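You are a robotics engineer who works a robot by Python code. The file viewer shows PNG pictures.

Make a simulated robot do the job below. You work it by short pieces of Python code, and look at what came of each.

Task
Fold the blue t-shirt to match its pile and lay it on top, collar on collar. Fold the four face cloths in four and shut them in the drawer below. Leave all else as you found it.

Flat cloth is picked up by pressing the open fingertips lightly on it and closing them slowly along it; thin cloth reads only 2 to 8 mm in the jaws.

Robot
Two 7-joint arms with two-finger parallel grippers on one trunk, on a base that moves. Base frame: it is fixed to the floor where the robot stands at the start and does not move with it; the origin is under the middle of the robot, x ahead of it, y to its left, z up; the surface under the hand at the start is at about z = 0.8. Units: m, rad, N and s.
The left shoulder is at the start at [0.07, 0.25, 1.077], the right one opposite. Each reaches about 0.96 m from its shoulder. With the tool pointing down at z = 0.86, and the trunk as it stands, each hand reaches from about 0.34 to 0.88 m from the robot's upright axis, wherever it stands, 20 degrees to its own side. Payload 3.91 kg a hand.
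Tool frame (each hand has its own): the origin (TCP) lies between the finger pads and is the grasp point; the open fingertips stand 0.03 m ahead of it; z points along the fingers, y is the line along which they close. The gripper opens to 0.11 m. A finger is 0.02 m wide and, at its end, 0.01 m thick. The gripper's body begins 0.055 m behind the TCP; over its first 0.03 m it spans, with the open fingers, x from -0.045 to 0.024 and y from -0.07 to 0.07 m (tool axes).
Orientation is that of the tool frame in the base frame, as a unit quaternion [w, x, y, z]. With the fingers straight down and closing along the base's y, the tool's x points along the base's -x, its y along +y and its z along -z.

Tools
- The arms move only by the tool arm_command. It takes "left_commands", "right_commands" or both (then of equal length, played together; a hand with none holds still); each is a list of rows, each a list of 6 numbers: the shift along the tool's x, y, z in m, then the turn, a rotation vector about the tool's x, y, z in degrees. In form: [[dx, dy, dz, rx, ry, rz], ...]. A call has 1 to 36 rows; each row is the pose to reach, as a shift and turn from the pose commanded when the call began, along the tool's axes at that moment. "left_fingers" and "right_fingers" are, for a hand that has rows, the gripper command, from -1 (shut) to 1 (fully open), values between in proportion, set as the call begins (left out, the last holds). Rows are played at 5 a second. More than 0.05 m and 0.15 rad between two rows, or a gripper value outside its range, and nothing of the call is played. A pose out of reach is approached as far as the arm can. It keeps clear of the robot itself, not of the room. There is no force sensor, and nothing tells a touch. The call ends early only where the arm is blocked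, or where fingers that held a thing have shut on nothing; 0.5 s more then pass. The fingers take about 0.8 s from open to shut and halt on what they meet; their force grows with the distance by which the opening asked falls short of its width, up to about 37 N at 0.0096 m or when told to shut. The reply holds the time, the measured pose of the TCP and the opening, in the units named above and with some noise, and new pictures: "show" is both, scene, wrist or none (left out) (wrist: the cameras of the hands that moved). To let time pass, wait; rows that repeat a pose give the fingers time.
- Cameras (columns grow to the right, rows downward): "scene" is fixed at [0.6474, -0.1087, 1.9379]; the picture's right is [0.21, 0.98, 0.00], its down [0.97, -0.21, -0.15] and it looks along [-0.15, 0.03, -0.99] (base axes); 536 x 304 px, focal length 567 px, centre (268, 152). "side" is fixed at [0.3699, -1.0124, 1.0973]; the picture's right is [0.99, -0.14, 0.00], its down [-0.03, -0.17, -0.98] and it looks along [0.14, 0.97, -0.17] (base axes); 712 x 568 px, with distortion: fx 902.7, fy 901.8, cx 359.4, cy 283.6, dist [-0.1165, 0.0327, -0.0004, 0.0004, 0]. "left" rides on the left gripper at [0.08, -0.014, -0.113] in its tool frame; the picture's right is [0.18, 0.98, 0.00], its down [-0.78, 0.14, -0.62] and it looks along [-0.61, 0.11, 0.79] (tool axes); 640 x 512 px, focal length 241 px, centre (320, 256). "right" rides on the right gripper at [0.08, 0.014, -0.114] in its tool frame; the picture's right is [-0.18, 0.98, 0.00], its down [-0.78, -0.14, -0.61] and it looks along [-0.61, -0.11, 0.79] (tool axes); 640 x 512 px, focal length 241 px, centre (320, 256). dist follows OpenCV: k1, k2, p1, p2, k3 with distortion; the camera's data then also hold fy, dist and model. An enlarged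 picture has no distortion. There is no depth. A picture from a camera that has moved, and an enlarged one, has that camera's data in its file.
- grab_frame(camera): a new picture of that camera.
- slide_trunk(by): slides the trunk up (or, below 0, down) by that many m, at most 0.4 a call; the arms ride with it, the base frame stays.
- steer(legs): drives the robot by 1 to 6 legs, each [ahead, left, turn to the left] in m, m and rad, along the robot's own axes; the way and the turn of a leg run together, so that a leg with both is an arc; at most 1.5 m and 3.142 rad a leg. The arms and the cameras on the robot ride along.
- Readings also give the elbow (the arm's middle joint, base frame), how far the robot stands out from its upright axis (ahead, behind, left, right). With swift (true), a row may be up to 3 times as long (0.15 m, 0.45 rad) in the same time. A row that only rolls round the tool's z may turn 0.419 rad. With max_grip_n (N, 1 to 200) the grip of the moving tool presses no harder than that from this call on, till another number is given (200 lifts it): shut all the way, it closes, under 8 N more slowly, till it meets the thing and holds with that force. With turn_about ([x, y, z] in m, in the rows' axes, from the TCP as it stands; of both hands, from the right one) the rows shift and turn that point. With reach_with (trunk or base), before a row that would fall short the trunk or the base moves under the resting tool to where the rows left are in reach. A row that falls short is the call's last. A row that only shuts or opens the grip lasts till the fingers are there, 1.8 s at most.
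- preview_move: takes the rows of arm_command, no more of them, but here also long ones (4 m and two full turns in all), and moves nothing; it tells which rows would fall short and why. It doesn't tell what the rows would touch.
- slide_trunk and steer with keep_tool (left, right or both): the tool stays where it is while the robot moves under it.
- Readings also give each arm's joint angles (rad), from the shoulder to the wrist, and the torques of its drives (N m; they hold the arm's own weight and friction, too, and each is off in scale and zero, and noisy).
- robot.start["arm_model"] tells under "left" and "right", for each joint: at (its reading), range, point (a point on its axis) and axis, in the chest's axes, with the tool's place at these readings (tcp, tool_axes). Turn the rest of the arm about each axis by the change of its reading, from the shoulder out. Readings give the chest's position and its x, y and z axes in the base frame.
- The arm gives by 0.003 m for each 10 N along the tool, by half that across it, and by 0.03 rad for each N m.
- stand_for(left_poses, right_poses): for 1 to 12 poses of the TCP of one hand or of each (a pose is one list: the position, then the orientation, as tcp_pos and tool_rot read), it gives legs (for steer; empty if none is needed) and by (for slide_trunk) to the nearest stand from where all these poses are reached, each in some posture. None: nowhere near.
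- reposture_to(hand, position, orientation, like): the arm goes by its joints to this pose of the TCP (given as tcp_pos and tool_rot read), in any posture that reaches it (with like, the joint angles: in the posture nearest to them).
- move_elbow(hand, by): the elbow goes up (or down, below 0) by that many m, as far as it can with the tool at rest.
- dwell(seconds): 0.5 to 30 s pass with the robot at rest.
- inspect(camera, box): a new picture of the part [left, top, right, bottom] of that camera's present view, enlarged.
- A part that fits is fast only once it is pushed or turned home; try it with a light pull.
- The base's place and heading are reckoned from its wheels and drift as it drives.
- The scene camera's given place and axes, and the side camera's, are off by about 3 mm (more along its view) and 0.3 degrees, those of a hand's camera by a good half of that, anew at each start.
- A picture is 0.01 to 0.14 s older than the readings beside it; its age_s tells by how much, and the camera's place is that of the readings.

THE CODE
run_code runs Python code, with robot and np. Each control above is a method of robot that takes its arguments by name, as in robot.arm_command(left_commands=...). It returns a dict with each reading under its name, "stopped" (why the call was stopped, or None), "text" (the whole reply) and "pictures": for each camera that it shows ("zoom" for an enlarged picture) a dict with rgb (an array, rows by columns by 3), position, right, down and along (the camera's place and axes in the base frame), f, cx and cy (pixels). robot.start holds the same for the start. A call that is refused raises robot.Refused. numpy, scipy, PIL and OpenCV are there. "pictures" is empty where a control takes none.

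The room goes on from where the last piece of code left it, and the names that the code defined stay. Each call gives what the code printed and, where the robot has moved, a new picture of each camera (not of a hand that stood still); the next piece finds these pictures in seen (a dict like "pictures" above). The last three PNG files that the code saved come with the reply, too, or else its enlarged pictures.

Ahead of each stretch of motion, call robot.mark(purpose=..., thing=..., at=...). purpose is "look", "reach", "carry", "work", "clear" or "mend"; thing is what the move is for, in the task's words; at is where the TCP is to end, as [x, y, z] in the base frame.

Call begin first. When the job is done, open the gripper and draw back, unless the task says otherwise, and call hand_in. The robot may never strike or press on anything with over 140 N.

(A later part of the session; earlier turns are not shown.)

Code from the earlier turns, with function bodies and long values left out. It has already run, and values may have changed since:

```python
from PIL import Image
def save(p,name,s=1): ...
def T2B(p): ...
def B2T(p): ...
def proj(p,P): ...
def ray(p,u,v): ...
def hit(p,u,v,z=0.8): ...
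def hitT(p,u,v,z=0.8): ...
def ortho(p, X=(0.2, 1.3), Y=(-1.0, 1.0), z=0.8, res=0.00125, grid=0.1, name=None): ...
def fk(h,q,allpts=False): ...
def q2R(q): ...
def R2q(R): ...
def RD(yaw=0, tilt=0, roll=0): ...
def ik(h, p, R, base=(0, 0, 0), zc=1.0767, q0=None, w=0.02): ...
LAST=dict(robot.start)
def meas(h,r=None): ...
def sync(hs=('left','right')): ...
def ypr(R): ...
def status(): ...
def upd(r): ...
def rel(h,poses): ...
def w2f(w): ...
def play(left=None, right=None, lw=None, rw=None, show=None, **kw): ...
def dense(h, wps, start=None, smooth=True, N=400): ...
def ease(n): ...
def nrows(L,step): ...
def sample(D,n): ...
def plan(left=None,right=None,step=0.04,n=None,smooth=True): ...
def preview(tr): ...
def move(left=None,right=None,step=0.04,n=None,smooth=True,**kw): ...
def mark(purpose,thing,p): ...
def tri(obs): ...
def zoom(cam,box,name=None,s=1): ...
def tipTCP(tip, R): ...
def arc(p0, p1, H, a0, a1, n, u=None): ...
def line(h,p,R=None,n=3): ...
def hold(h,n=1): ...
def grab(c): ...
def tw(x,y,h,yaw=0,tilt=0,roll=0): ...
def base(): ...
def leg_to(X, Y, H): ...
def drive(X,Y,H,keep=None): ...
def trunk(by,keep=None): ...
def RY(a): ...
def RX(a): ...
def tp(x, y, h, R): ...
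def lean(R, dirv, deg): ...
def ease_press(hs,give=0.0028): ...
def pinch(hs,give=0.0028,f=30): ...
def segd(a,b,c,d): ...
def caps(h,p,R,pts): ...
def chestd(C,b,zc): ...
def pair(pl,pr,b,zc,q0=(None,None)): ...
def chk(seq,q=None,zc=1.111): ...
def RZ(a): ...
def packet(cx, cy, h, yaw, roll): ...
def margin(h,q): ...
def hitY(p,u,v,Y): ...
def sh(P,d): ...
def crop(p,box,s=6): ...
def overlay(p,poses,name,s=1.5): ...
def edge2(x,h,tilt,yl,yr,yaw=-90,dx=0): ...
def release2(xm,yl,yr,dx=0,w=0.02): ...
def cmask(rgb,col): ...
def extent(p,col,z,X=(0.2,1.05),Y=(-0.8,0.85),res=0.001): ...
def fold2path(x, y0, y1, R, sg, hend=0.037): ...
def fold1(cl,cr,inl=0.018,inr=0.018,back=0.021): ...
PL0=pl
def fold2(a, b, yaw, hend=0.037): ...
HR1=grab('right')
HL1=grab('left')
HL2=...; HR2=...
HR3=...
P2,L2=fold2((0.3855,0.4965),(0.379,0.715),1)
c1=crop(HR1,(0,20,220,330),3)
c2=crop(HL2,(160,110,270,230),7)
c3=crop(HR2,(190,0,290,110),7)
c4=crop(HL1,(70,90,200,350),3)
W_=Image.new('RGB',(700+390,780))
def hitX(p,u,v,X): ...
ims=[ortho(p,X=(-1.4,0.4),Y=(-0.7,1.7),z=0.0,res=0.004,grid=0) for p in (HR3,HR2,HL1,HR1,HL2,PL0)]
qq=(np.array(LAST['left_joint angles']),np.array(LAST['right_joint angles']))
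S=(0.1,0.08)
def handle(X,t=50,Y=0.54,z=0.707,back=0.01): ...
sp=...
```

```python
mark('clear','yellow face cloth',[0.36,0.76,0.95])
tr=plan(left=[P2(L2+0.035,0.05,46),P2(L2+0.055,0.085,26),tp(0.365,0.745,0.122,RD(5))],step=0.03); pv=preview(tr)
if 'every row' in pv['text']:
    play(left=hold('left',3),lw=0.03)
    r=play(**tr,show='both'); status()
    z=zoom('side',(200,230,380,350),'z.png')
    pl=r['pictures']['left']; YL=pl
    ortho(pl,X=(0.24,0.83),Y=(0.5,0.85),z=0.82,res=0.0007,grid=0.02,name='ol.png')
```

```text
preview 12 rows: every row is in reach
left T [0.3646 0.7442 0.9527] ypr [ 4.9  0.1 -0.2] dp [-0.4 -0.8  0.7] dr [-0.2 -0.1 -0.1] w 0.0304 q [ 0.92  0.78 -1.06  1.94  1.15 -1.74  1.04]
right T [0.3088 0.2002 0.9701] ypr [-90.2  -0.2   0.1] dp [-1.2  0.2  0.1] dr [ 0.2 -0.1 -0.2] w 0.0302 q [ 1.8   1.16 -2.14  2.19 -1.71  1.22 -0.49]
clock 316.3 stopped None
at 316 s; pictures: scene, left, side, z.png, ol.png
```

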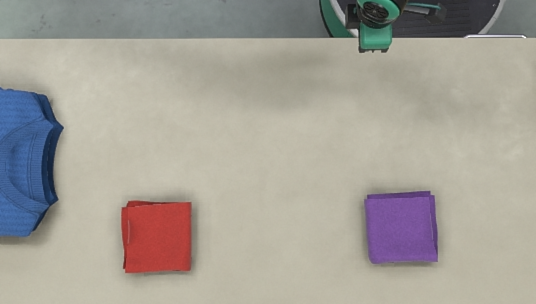

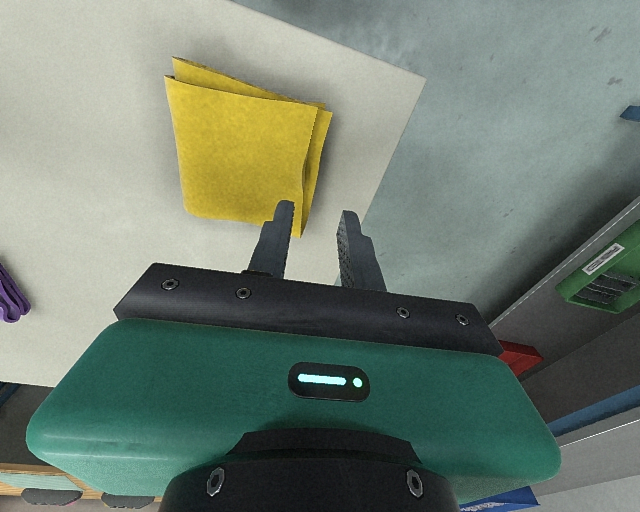

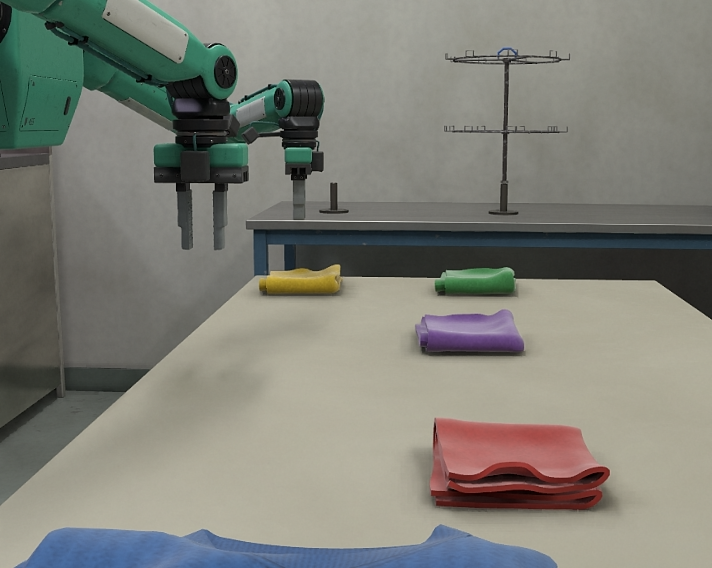

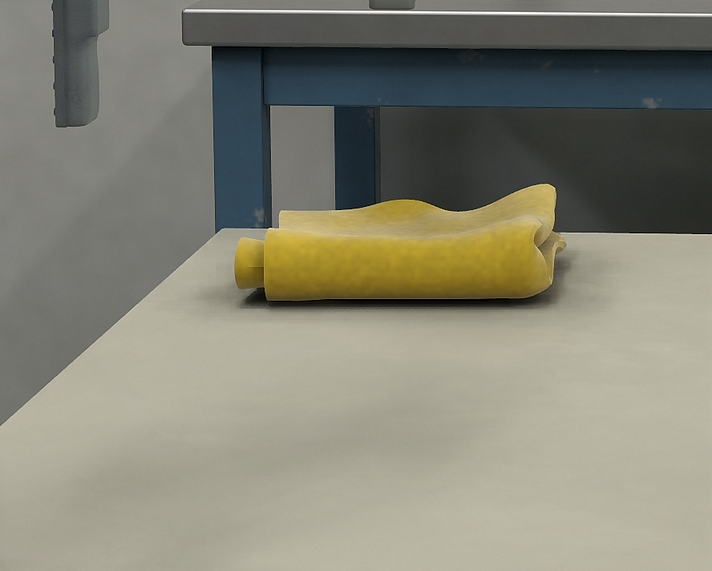

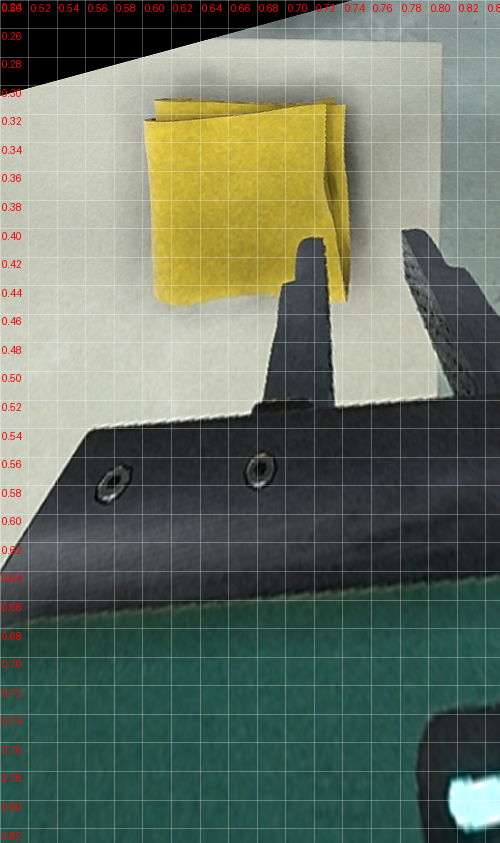

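```python
mark('reach','drawer',handle(0.226)[0])
r=drive(0.1,0.08,80); status()
pl=grab('left'); pr=grab('right'); DL1=pl; DR1=pr; save(pl,'l.png',1.5); save(pr,'r.png',1.5)
```

```text
base [ 0.106   0.0764 79.3709] None
left T [-0.0125  0.6352  0.9523] ypr [81.4  0.1 -0.2] dp [0. 0. 0.] dr [0. 0. 0.] w 0.0304 q [ 0.92  0.78 -1.06  1.94  1.15 -1.74  1.04]
right T [0.5033 0.4539 0.9702] ypr [-13.7  -0.1   0.1] dp [0. 0. 0.] dr [0. 0. 0.] w 0.0302 q [ 1.8   1.16 -2.14  2.18 -1.71  1.22 -0.49]
clock 320.1 stopped None
at 320 s; pictures: scene, right, left, side, l.png, r.png
```

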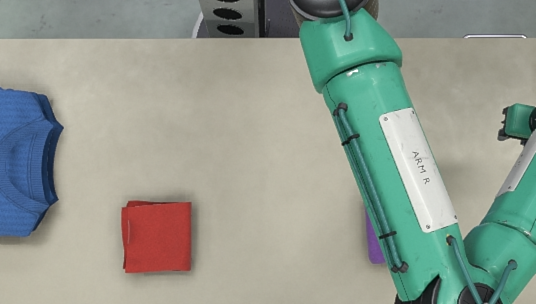

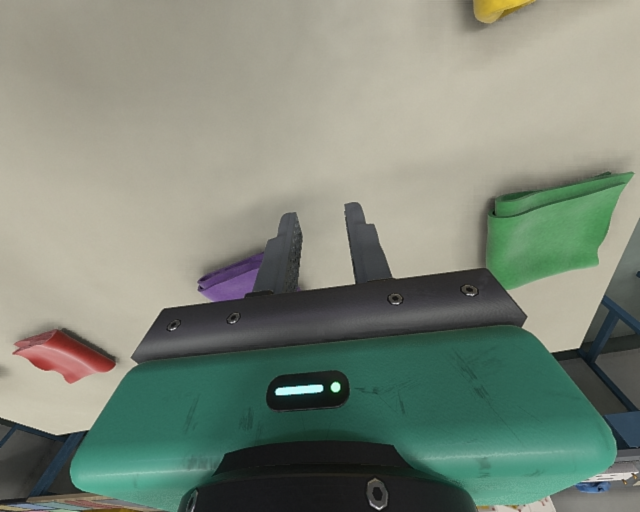

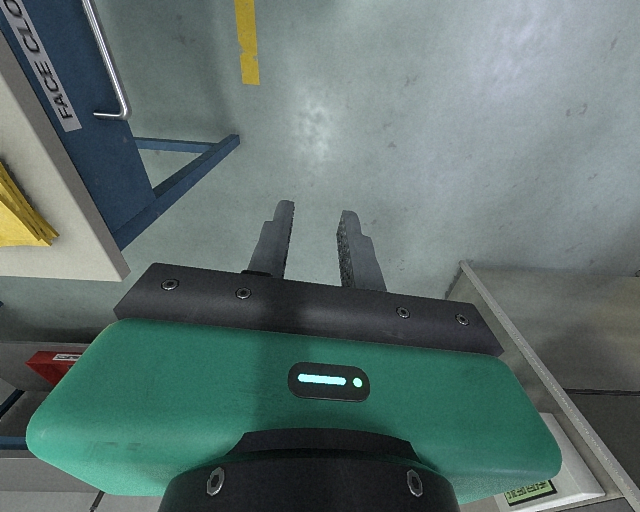

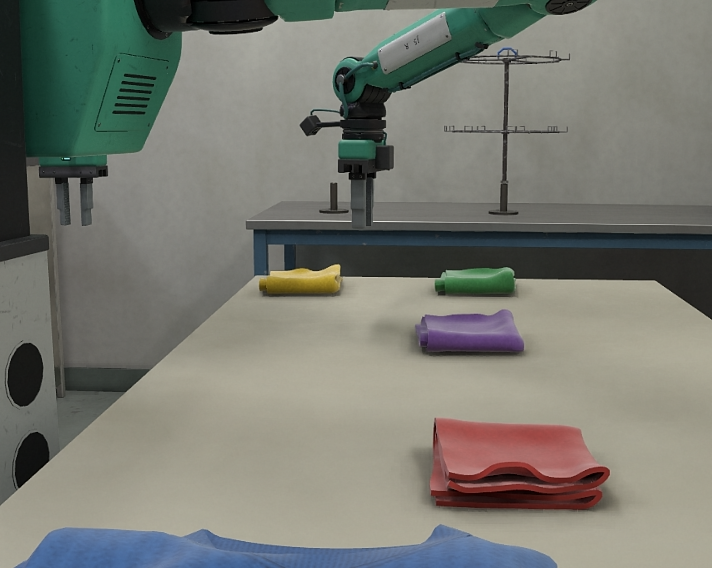

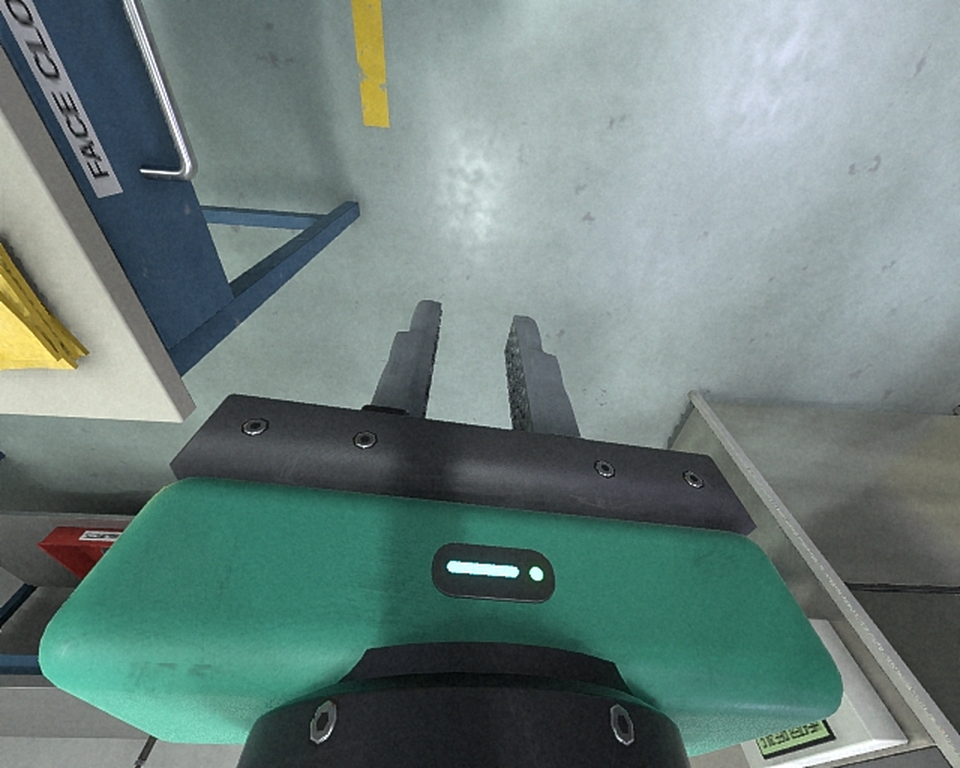

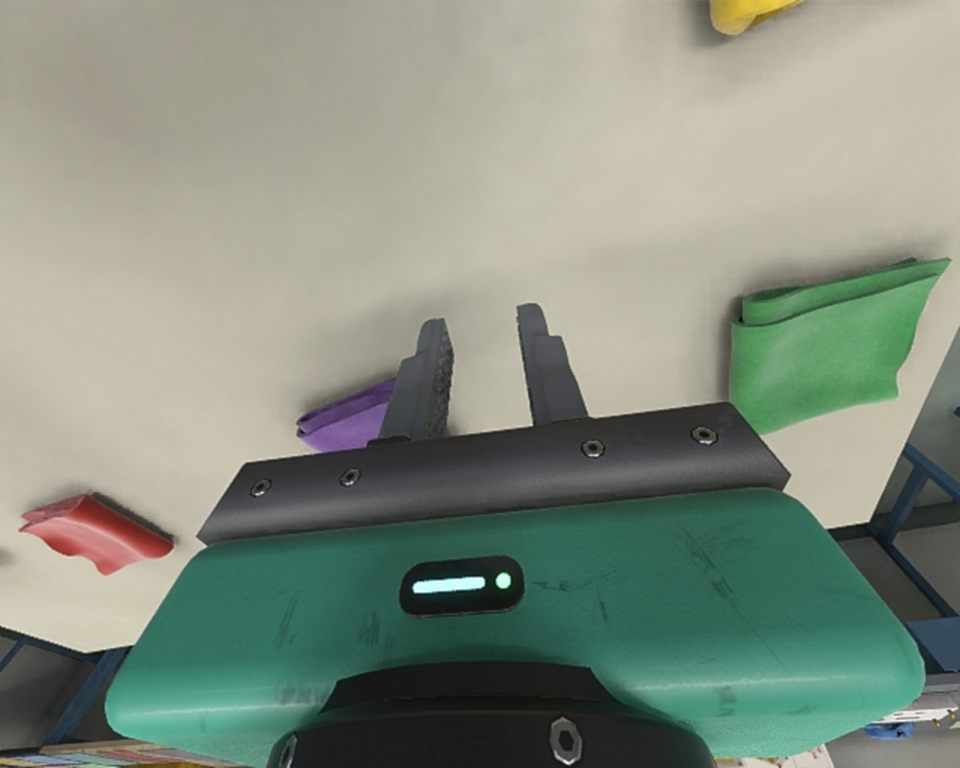

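```python
ortho(DL1,X=(0.1,0.5),Y=(0.35,0.9),z=0.8,res=0.0007,grid=0.02,name='ol.png')
c5=crop(DL1,(0,0,200,300),4); save(c5,'c.png',1)
print(B2T(DL1['position']).round(3))
```

```text
[-0.011  0.555  1.066]
at 320 s; pictures: ol.png, c.png
```

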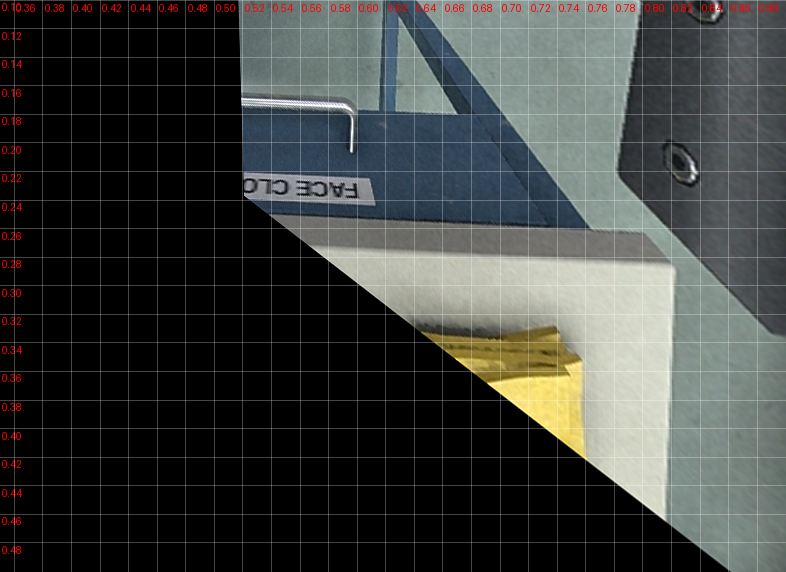

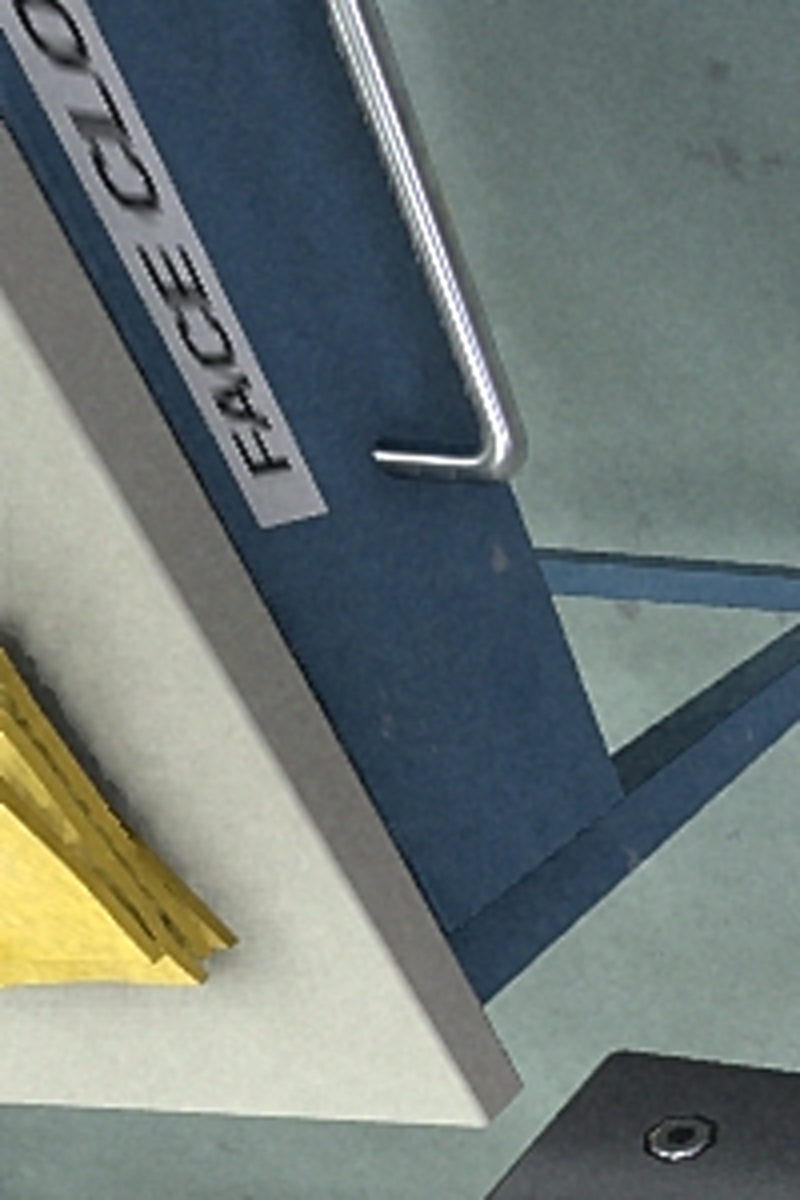

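```python
for z in (0.70,0.707,0.715): print(z,hitT(c5,352,0,z).round(4),hitT(c5,490,400,z).round(4),hitT(c5,378,462,z).round(4))
for X in (0.28,0.285): print('front corners',hitX(c5,622,795,X+0.005).round(3),hitX(c5,455,932,X+0.005).round(3),hitX(c5,520,500,X).round(3))
print('table lower edge',hitX(c5,522,1085,0.286).round(3))
YD=-2.6; nD=(RZ(YD)@np.array([1.,0,0])); tD=RZ(YD)@np.array([0,1.,0])
def handle(c,t=55,back=0.012,yaw=YD):
    R=lean(RD(90+yaw),-nD[:2],t); return (np.array(c)-back*R[:,2],R)
HC=np.array([0.238,0.543,0.707])
pre=handle(HC,back=0.075)
tr=plan(left=[(np.array([0.09,0.575,0.83]),lean(RD(86),-nD[:2],32)),pre],step=0.035); pv=preview(tr)
```

```text
0.7 [0.237  0.5055 0.7   ] [0.2429 0.5947 0.7   ] [0.2885 0.6134 0.7   ]
0.707 [0.2323 0.5064 0.707 ] [0.238  0.5939 0.707 ] [0.2827 0.6123 0.707 ]
0.715 [0.2268 0.5075 0.715 ] [0.2325 0.593  0.715 ] [0.2762 0.611  0.715 ]
front corners [0.285 0.752 0.657] [0.285 0.753 0.77 ] [0.28  0.632 0.652]
front corners [0.29  0.755 0.65 ] [0.29  0.756 0.765] [0.285 0.634 0.645]
table lower edge [0.286 0.82  0.778]
preview 11 rows: every row is in reach
at 320 s; pictures: scene, side
```

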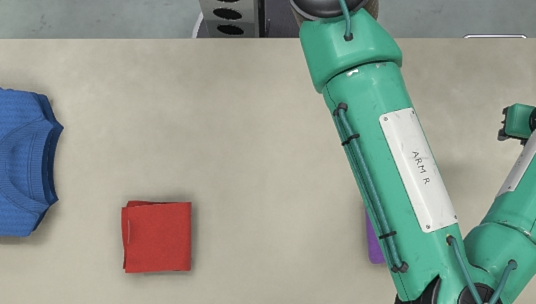

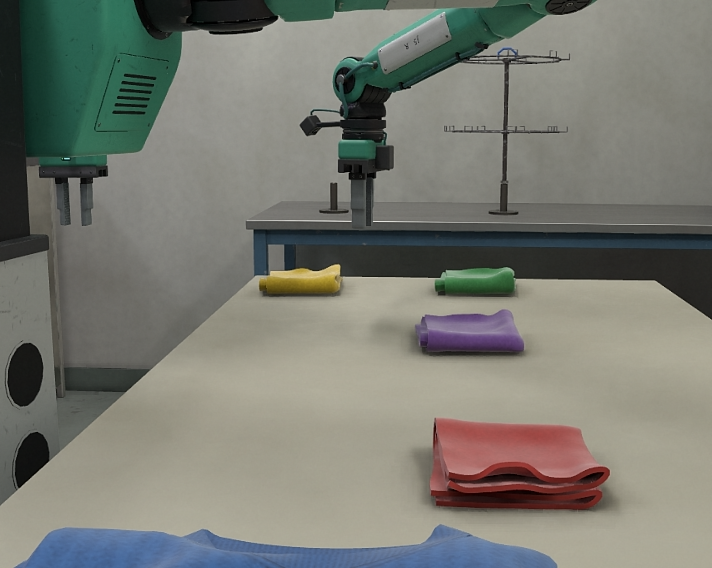

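```python
mark('reach','drawer',handle(HC)[0])
r=play(**tr,lw=0.04,show='both'); status()
DL2=r['pictures']['left']; save(DL2,'l.png',1.5)
```

```text
left T [0.1776 0.5459 0.7507] ypr [ 87.4   0.2 -54.8] dp [1.  0.1 0.7] dr [ 0.2  0.2 -0. ] w 0.0403 q [ 0.36  0.53 -0.98  1.63  1.35 -0.7   0.59]
right T [0.5049 0.4533 0.9699] ypr [-13.8  -0.2   0.2] dp [ 1.6 -0.6 -0.3] dr [ 0.1 -0.  -0.1] w 0.0302 q [ 1.8   1.16 -2.14  2.18 -1.71  1.22 -0.49]
clock 323.2 stopped None
at 323 s; pictures: scene, left, side, l.png
```

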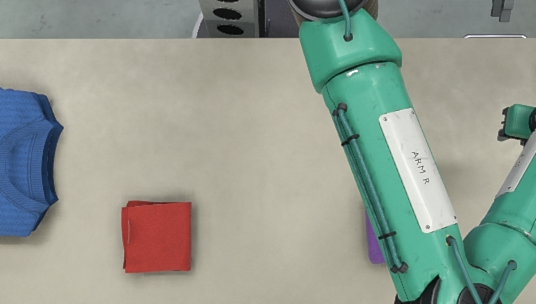

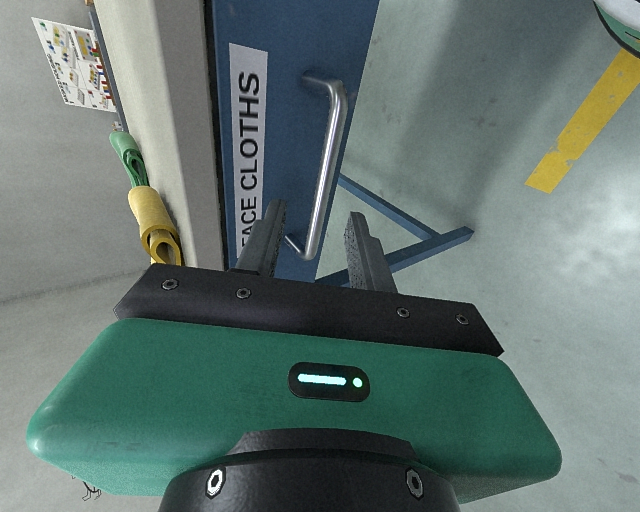

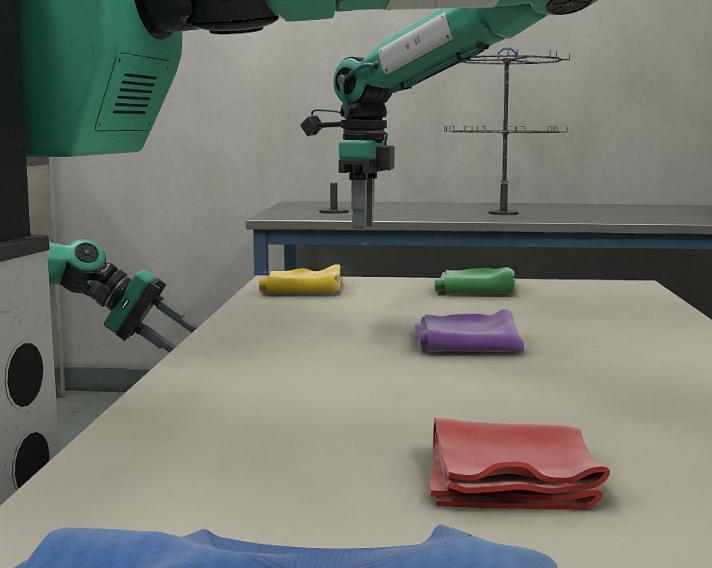

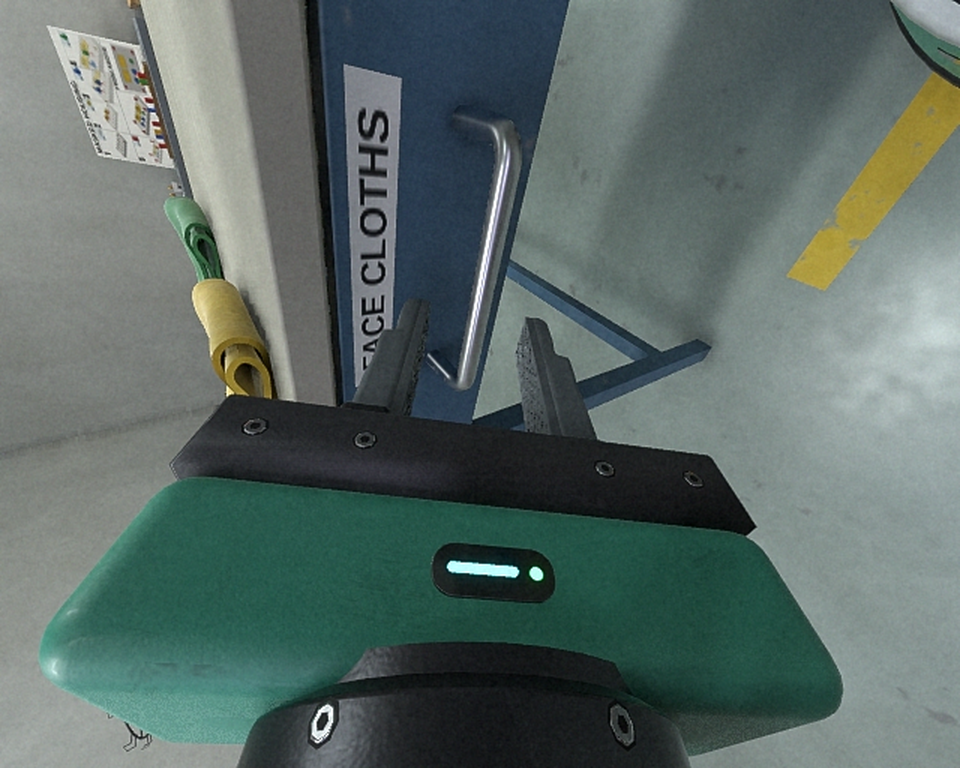

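```python
def plane(p,a,b):
    n=np.cross(B2T(ray(p,*a)),B2T(ray(p,*b))); n/=np.linalg.norm(n); return n,n@B2T(p['position'])
n1,d1=plane(c5,(352,0),(490,400)); n2,d2=plane(DL2,(507/1.5,170/1.5),(468/1.5,365/1.5))
for Y in (0.48,0.543,0.6):
    x=np.linalg.solve(np.array([n1,n2,[0,1,0]]),[d1,d2,Y]); print(x.round(4))
print('+Y bend',tri([(c5,505,457),(DL2,463/1.5,382/1.5)]),'post base',tri([(c5,378,462),(DL2,428/1.5,354/1.5)]))
print('-Y bend',hitT(DL2,505/1.5,130/1.5,0.707).round(4),'post',hitT(DL2,460/1.5,118/1.5,0.707).round(4))
print('front top',hitX(DL2,325/1.5,100/1.5,0.278).round(3),'bottom',hitX(DL2,545/1.5,110/1.5,0.278).round(3))
```

```text
[0.2279 0.48   0.7108]
[0.2331 0.543  0.7093]
[0.2378 0.6    0.7079]
+Y bend (array([0.2411, 0.6095, 0.7067]), [0.0002, 0.0002]) post base (array([0.2816, 0.6114, 0.7097]), [0.001, 0.001])
-Y bend [0.2385 0.4711 0.707 ] post [0.2748 0.4699 0.707 ]
front top [0.278 0.472 0.771] bottom [0.278 0.459 0.648]
at 323 s; pictures: none, as the robot has not moved
```

```python
HC=np.array([0.234,0.541,0.709]); YD=-2.6
g=handle(HC,back=0.008)
r=play(left=line('left',*g,n=5),lw=0.032); status()
r=play(left=hold('left',1),lw=0,max_grip_n=35); status()
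w=LAST['left_grip_width']
if 0.005<w<0.02:
    mark('work','drawer',g[0]-nD*0.2)
    r=play(left=line('left',g[0]-nD*0.2,g[1],n=11),show='both'); status()
    print(LAST['left_joint torques'])
```

```text
left T [0.2275 0.5415 0.7138] ypr [ 87.4   0.  -55. ] dp [0.  0.2 0.2] dr [ 0.  0. -0.] w 0.0313 q [ 0.36  0.39 -1.01  1.48  1.32 -0.66  0.54]
right T [0.5049 0.4532 0.9699] ypr [-13.8  -0.2   0.2] dp [ 1.6 -0.7 -0.3] dr [ 0.1 -0.  -0.1] w 0.0302 q [ 1.8   1.16 -2.14  2.18 -1.71  1.22 -0.49]
clock 324.7 stopped None
left T [0.2261 0.5414 0.7119] ypr [ 87.4  -0.1 -54.7] dp [-1.4  0.1 -1.7] dr [-0.1  0.3  0. ] w 0.0116 q [ 0.36  0.39 -1.02  1.47  1.32 -0.66  0.54]
right T [0.5048 0.4535 0.9699] ypr [-13.8  -0.2   0.1] dp [ 1.5 -0.4 -0.3] dr [ 0.   0.1 -0.1] w 0.0302 q [ 1.8   1.16 -2.14  2.18 -1.71  1.22 -0.49]
clock 325.5 stopped None
left T [0.0291 0.5499 0.7121] ypr [ 87.2  -0.1 -55.1] dp [ 1.4 -0.4 -1.5] dr [-0.1 -0.1 -0.2] w 0.0116 q [ 0.2   0.74 -0.83  1.58  1.73 -0.75  0.14]
right T [0.5044 0.4534 0.97  ] ypr [-13.8  -0.2   0.2] dp [ 1.1 -0.5 -0.2] dr [ 0.1 -0.  -0.1] w 0.0302 q [ 1.8   1.16 -2.14  2.18 -1.71  1.22 -0.49]
clock 328.1 stopped None
[20.23, 13.68, 10.29, 9.6, 1.09, 0.55, -0.02]
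at 328 s; pictures: scene, left, side
```

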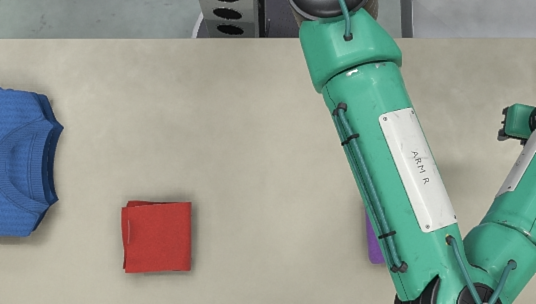

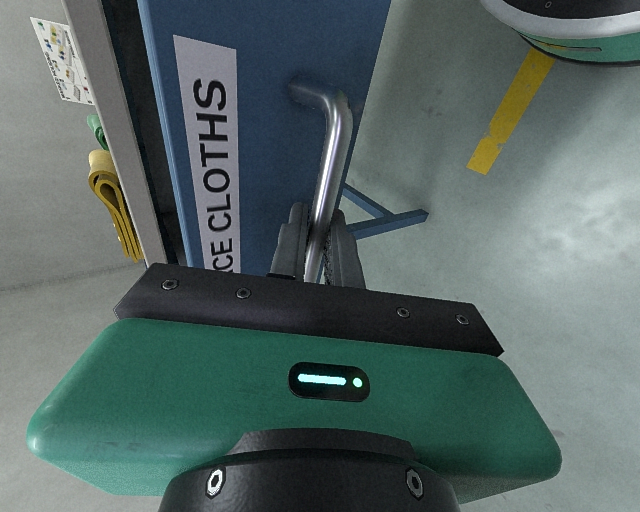

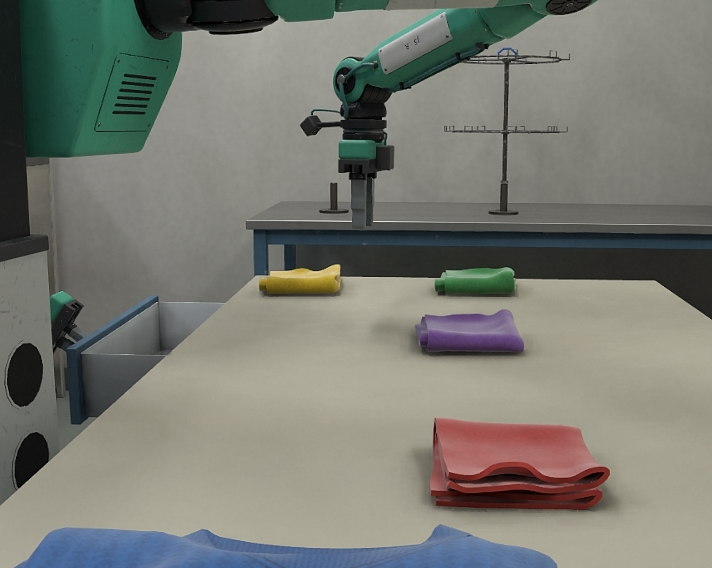

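```python
zs=zoom('side',(40,270,260,446),'z.png')
zc_=zoom('scene',(386,0,536,85),'z2.png')
```

```text
at 328 s; pictures: z.png, z2.png
```

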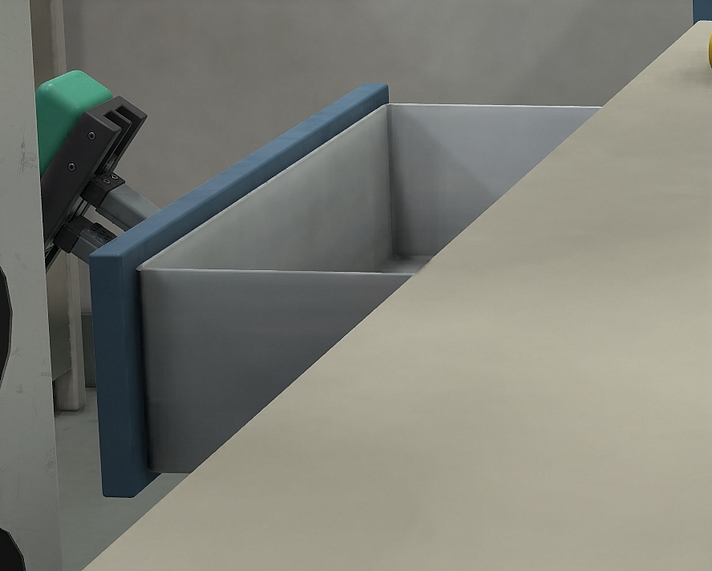

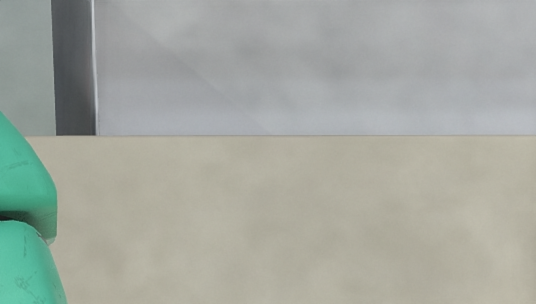

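```python
mark('work','drawer',g[0]-nD*0.33+[0,0,-0.0015])
for d,n in ((0.275,6),(0.33,6)):
    r=play(left=line('left',g[0]-nD*d+[0,0,-0.0015],g[1],n=n)); status()
    dp=(meas('left')[0]-(g[0]-nD*d))@nD; print(d,'lag',round(dp,4),LAST['left_joint torques'])
    if r['stopped'] or dp>0.004: break
```

```text
left T [-0.0459  0.553   0.7121] ypr [ 87.3  -0.1 -55.3] dp [ 1.4 -0.7  0. ] dr [-0.1 -0.3 -0.1] w 0.0116 q [ 0.12  0.83 -0.72  1.56  1.88 -0.83 -0.04]
right T [0.5041 0.4531 0.9699] ypr [-13.8  -0.2   0.2] dp [ 0.8 -0.8 -0.3] dr [ 0.1 -0.  -0.1] w 0.0302 q [ 1.8   1.16 -2.14  2.18 -1.71  1.22 -0.49]
clock 329.6 stopped None
0.275 lag 0.0014 [18.06, 18.41, 10.32, 7.41, 0.88, 0.47, 0.02]
left T [-0.0938  0.5551  0.7123] ypr [ 87.2  -0.1 -55.3] dp [ 8.4 -1.2  0.2] dr [-0.1 -0.3 -0.2] w 0.0116 q [ 0.08  0.89 -0.67  1.52  1.98 -0.88 -0.15]
right T [0.506  0.4533 0.9696] ypr [-13.8  -0.2   0.1] dp [ 2.7 -0.5 -0.6] dr [ 0.   0.1 -0.1] w 0.0302 q [ 1.8   1.16 -2.14  2.18 -1.71  1.22 -0.49]
clock 331.1 stopped None
0.33 lag 0.0084 [15.22, 30.3, 12.02, 2.04, 0.15, 0.01, -0.04]
at 331 s; pictures: scene, left, side
```

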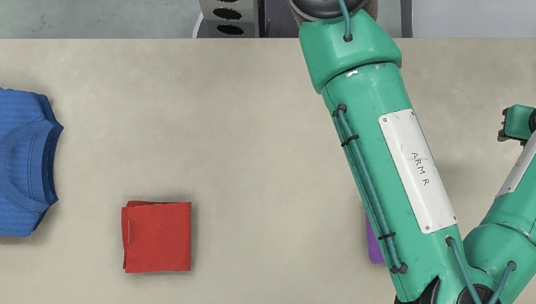

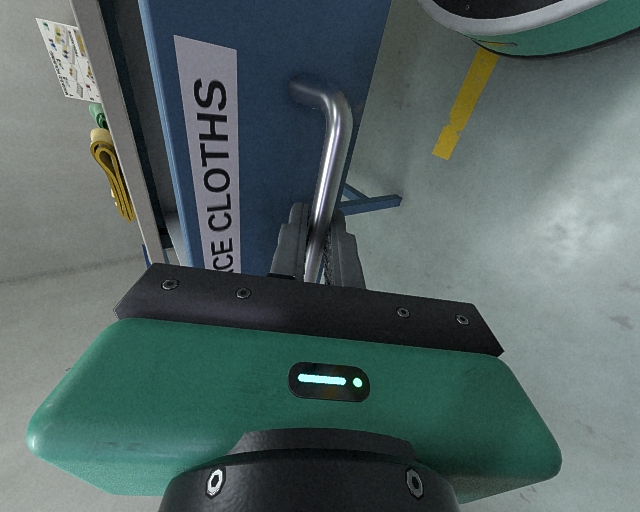

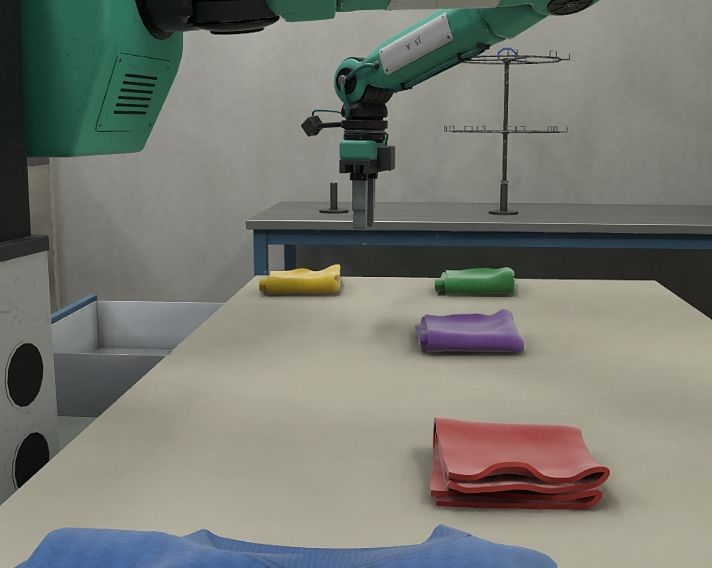

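```python
HO=HC-nD*0.3205+[0,0,-0.0015]
go=handle(HO,back=0.008)
mark('clear','drawer',handle(HO,back=0.07)[0])
play(left=[go]*3,lw=0.034)
pathL=[handle(HO,back=0.055),(np.array([-0.125,0.556,0.84]),lean(RD(80),-nD[:2],35)),(np.array([0.1,0.55,0.93]),RD(35))]
tr=plan(left=pathL,right=[tp(0.64,0.52,0.13,RX(10)@RD(-8))],step=0.035); pv=preview(tr)
if 'every row' in pv['text']:
    r=play(**tr,rw=0.05,show='both'); status()
    DL3=r['pictures']['left']; save(DL3,'l.png',1.5)
```

```text
preview 16 rows: every row is in reach
left T [0.1004 0.5504 0.9307] ypr [35.2  0.   0.2] dp [0.4 0.4 0.7] dr [0.2 0.1 0.2] w 0.0336 q [ 0.91  0.54 -1.2   2.02  1.05 -1.79  0.55]
right T [0.641  0.5145 0.9596] ypr [-7.8 -1.3  9.8] dp [ 1.  -0.3  0.1] dr [-0.1 -0.1  0. ] w 0.0502 q [ 1.79  1.29 -2.14  1.9  -1.71  1.06 -0.99]
clock 337.0 stopped None
at 337 s; pictures: scene, right, left, side, l.png
```

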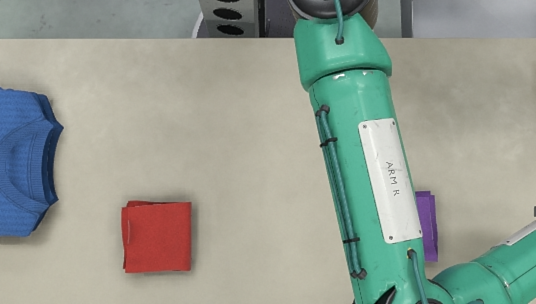

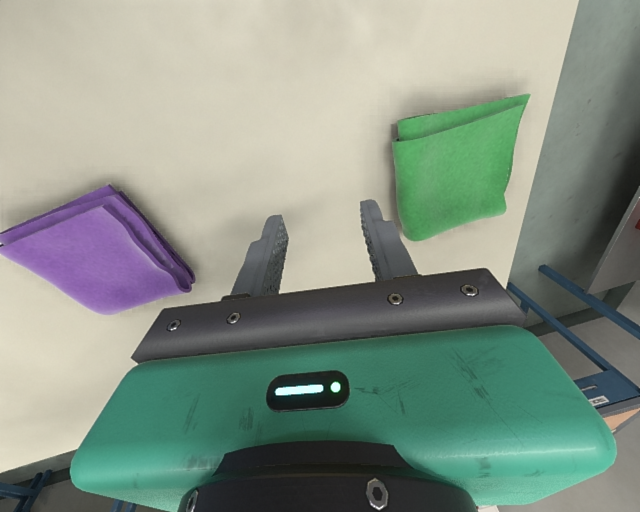

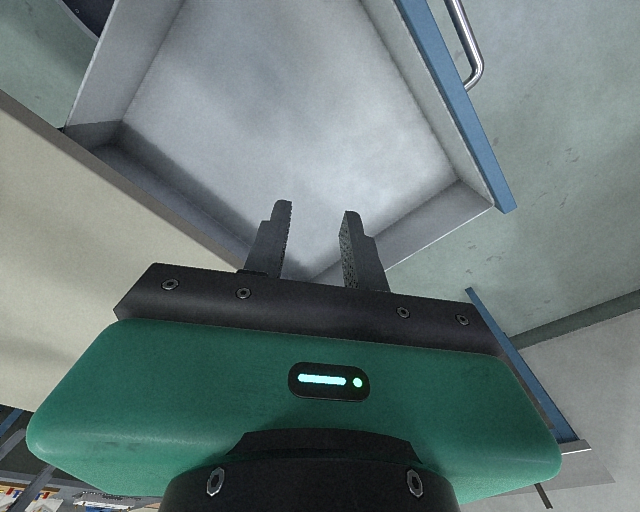

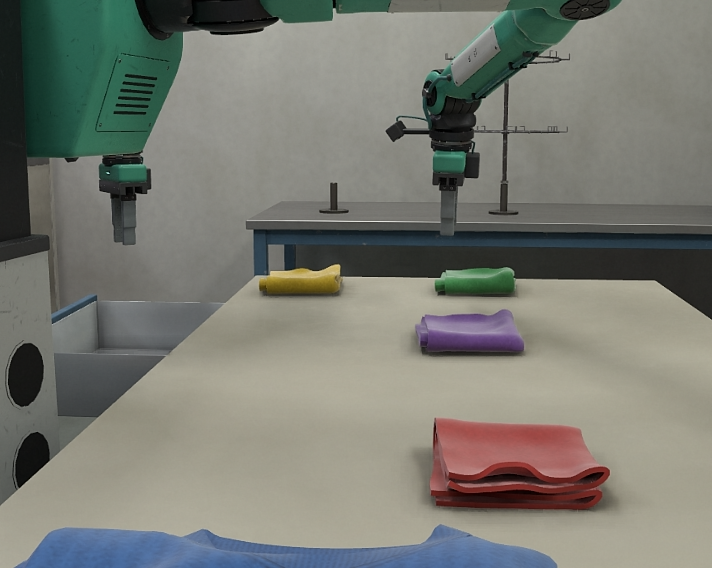

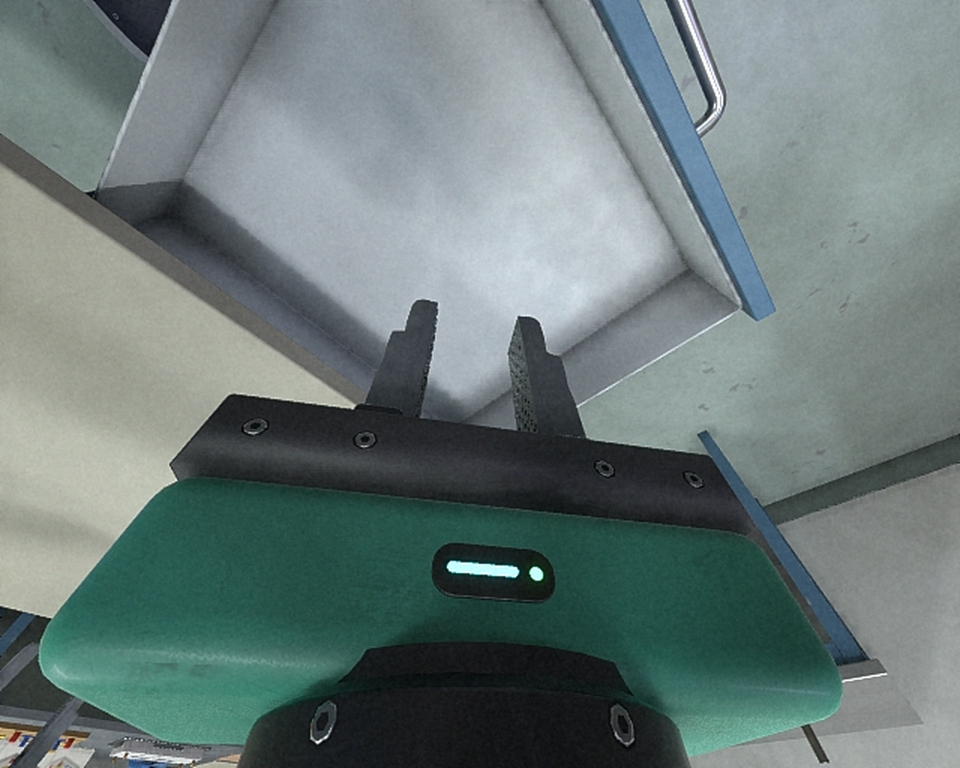

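```python
s=1.5
for z in (0.755,0.76,0.765): print('top',z,hitT(DL3,741/s,307/s,z).round(3),hitT(DL3,103/s,190/s,z).round(3),hitT(DL3,168/s,5/s,z).round(3))
for z in (0.655,0.66,0.665): print('floor',z,hitT(DL3,691/s,268/s,z).round(3),hitT(DL3,168/s,216/s,z).round(3),hitT(DL3,275/s,5/s,z).round(3),hitT(DL3,540/s,3/s,z).round(3),hitT(DL3,455/s,422/s,z).round(3))
ortho(DL3,X=(-0.12,0.42),Y=(0.28,0.84),z=0.66,res=0.0007,grid=0.05,name='ol.png')
pr=r['pictures']['right']; GR1=pr
ortho(pr,X=(0.55,0.85),Y=(0.15,0.85),z=0.82,res=0.0006,grid=0.02,name='or.png')
```

```text
top 0.755 [-0.021  0.754  0.755] [0.269 0.34  0.755] [0.137 0.341 0.755]
top 0.76 [-0.02   0.749  0.76 ] [0.265 0.343 0.76 ] [0.135 0.344 0.76 ]
top 0.765 [-0.019  0.745  0.765] [0.261 0.345 0.765] [0.133 0.346 0.765]
floor 0.655 [-0.022  0.758  0.655] [0.328 0.339 0.655] [0.112 0.345 0.655] [-0.031  0.483  0.655] [0.332 0.735 0.655]
floor 0.66 [-0.021  0.755  0.66 ] [0.324 0.341 0.66 ] [0.111 0.347 0.66 ] [-0.03   0.483  0.66 ] [0.328 0.732 0.66 ]
floor 0.665 [-0.02   0.751  0.665] [0.32  0.343 0.665] [0.11  0.349 0.665] [-0.029  0.484  0.665] [0.325 0.729 0.665]
at 337 s; pictures: ol.png, or.png
```

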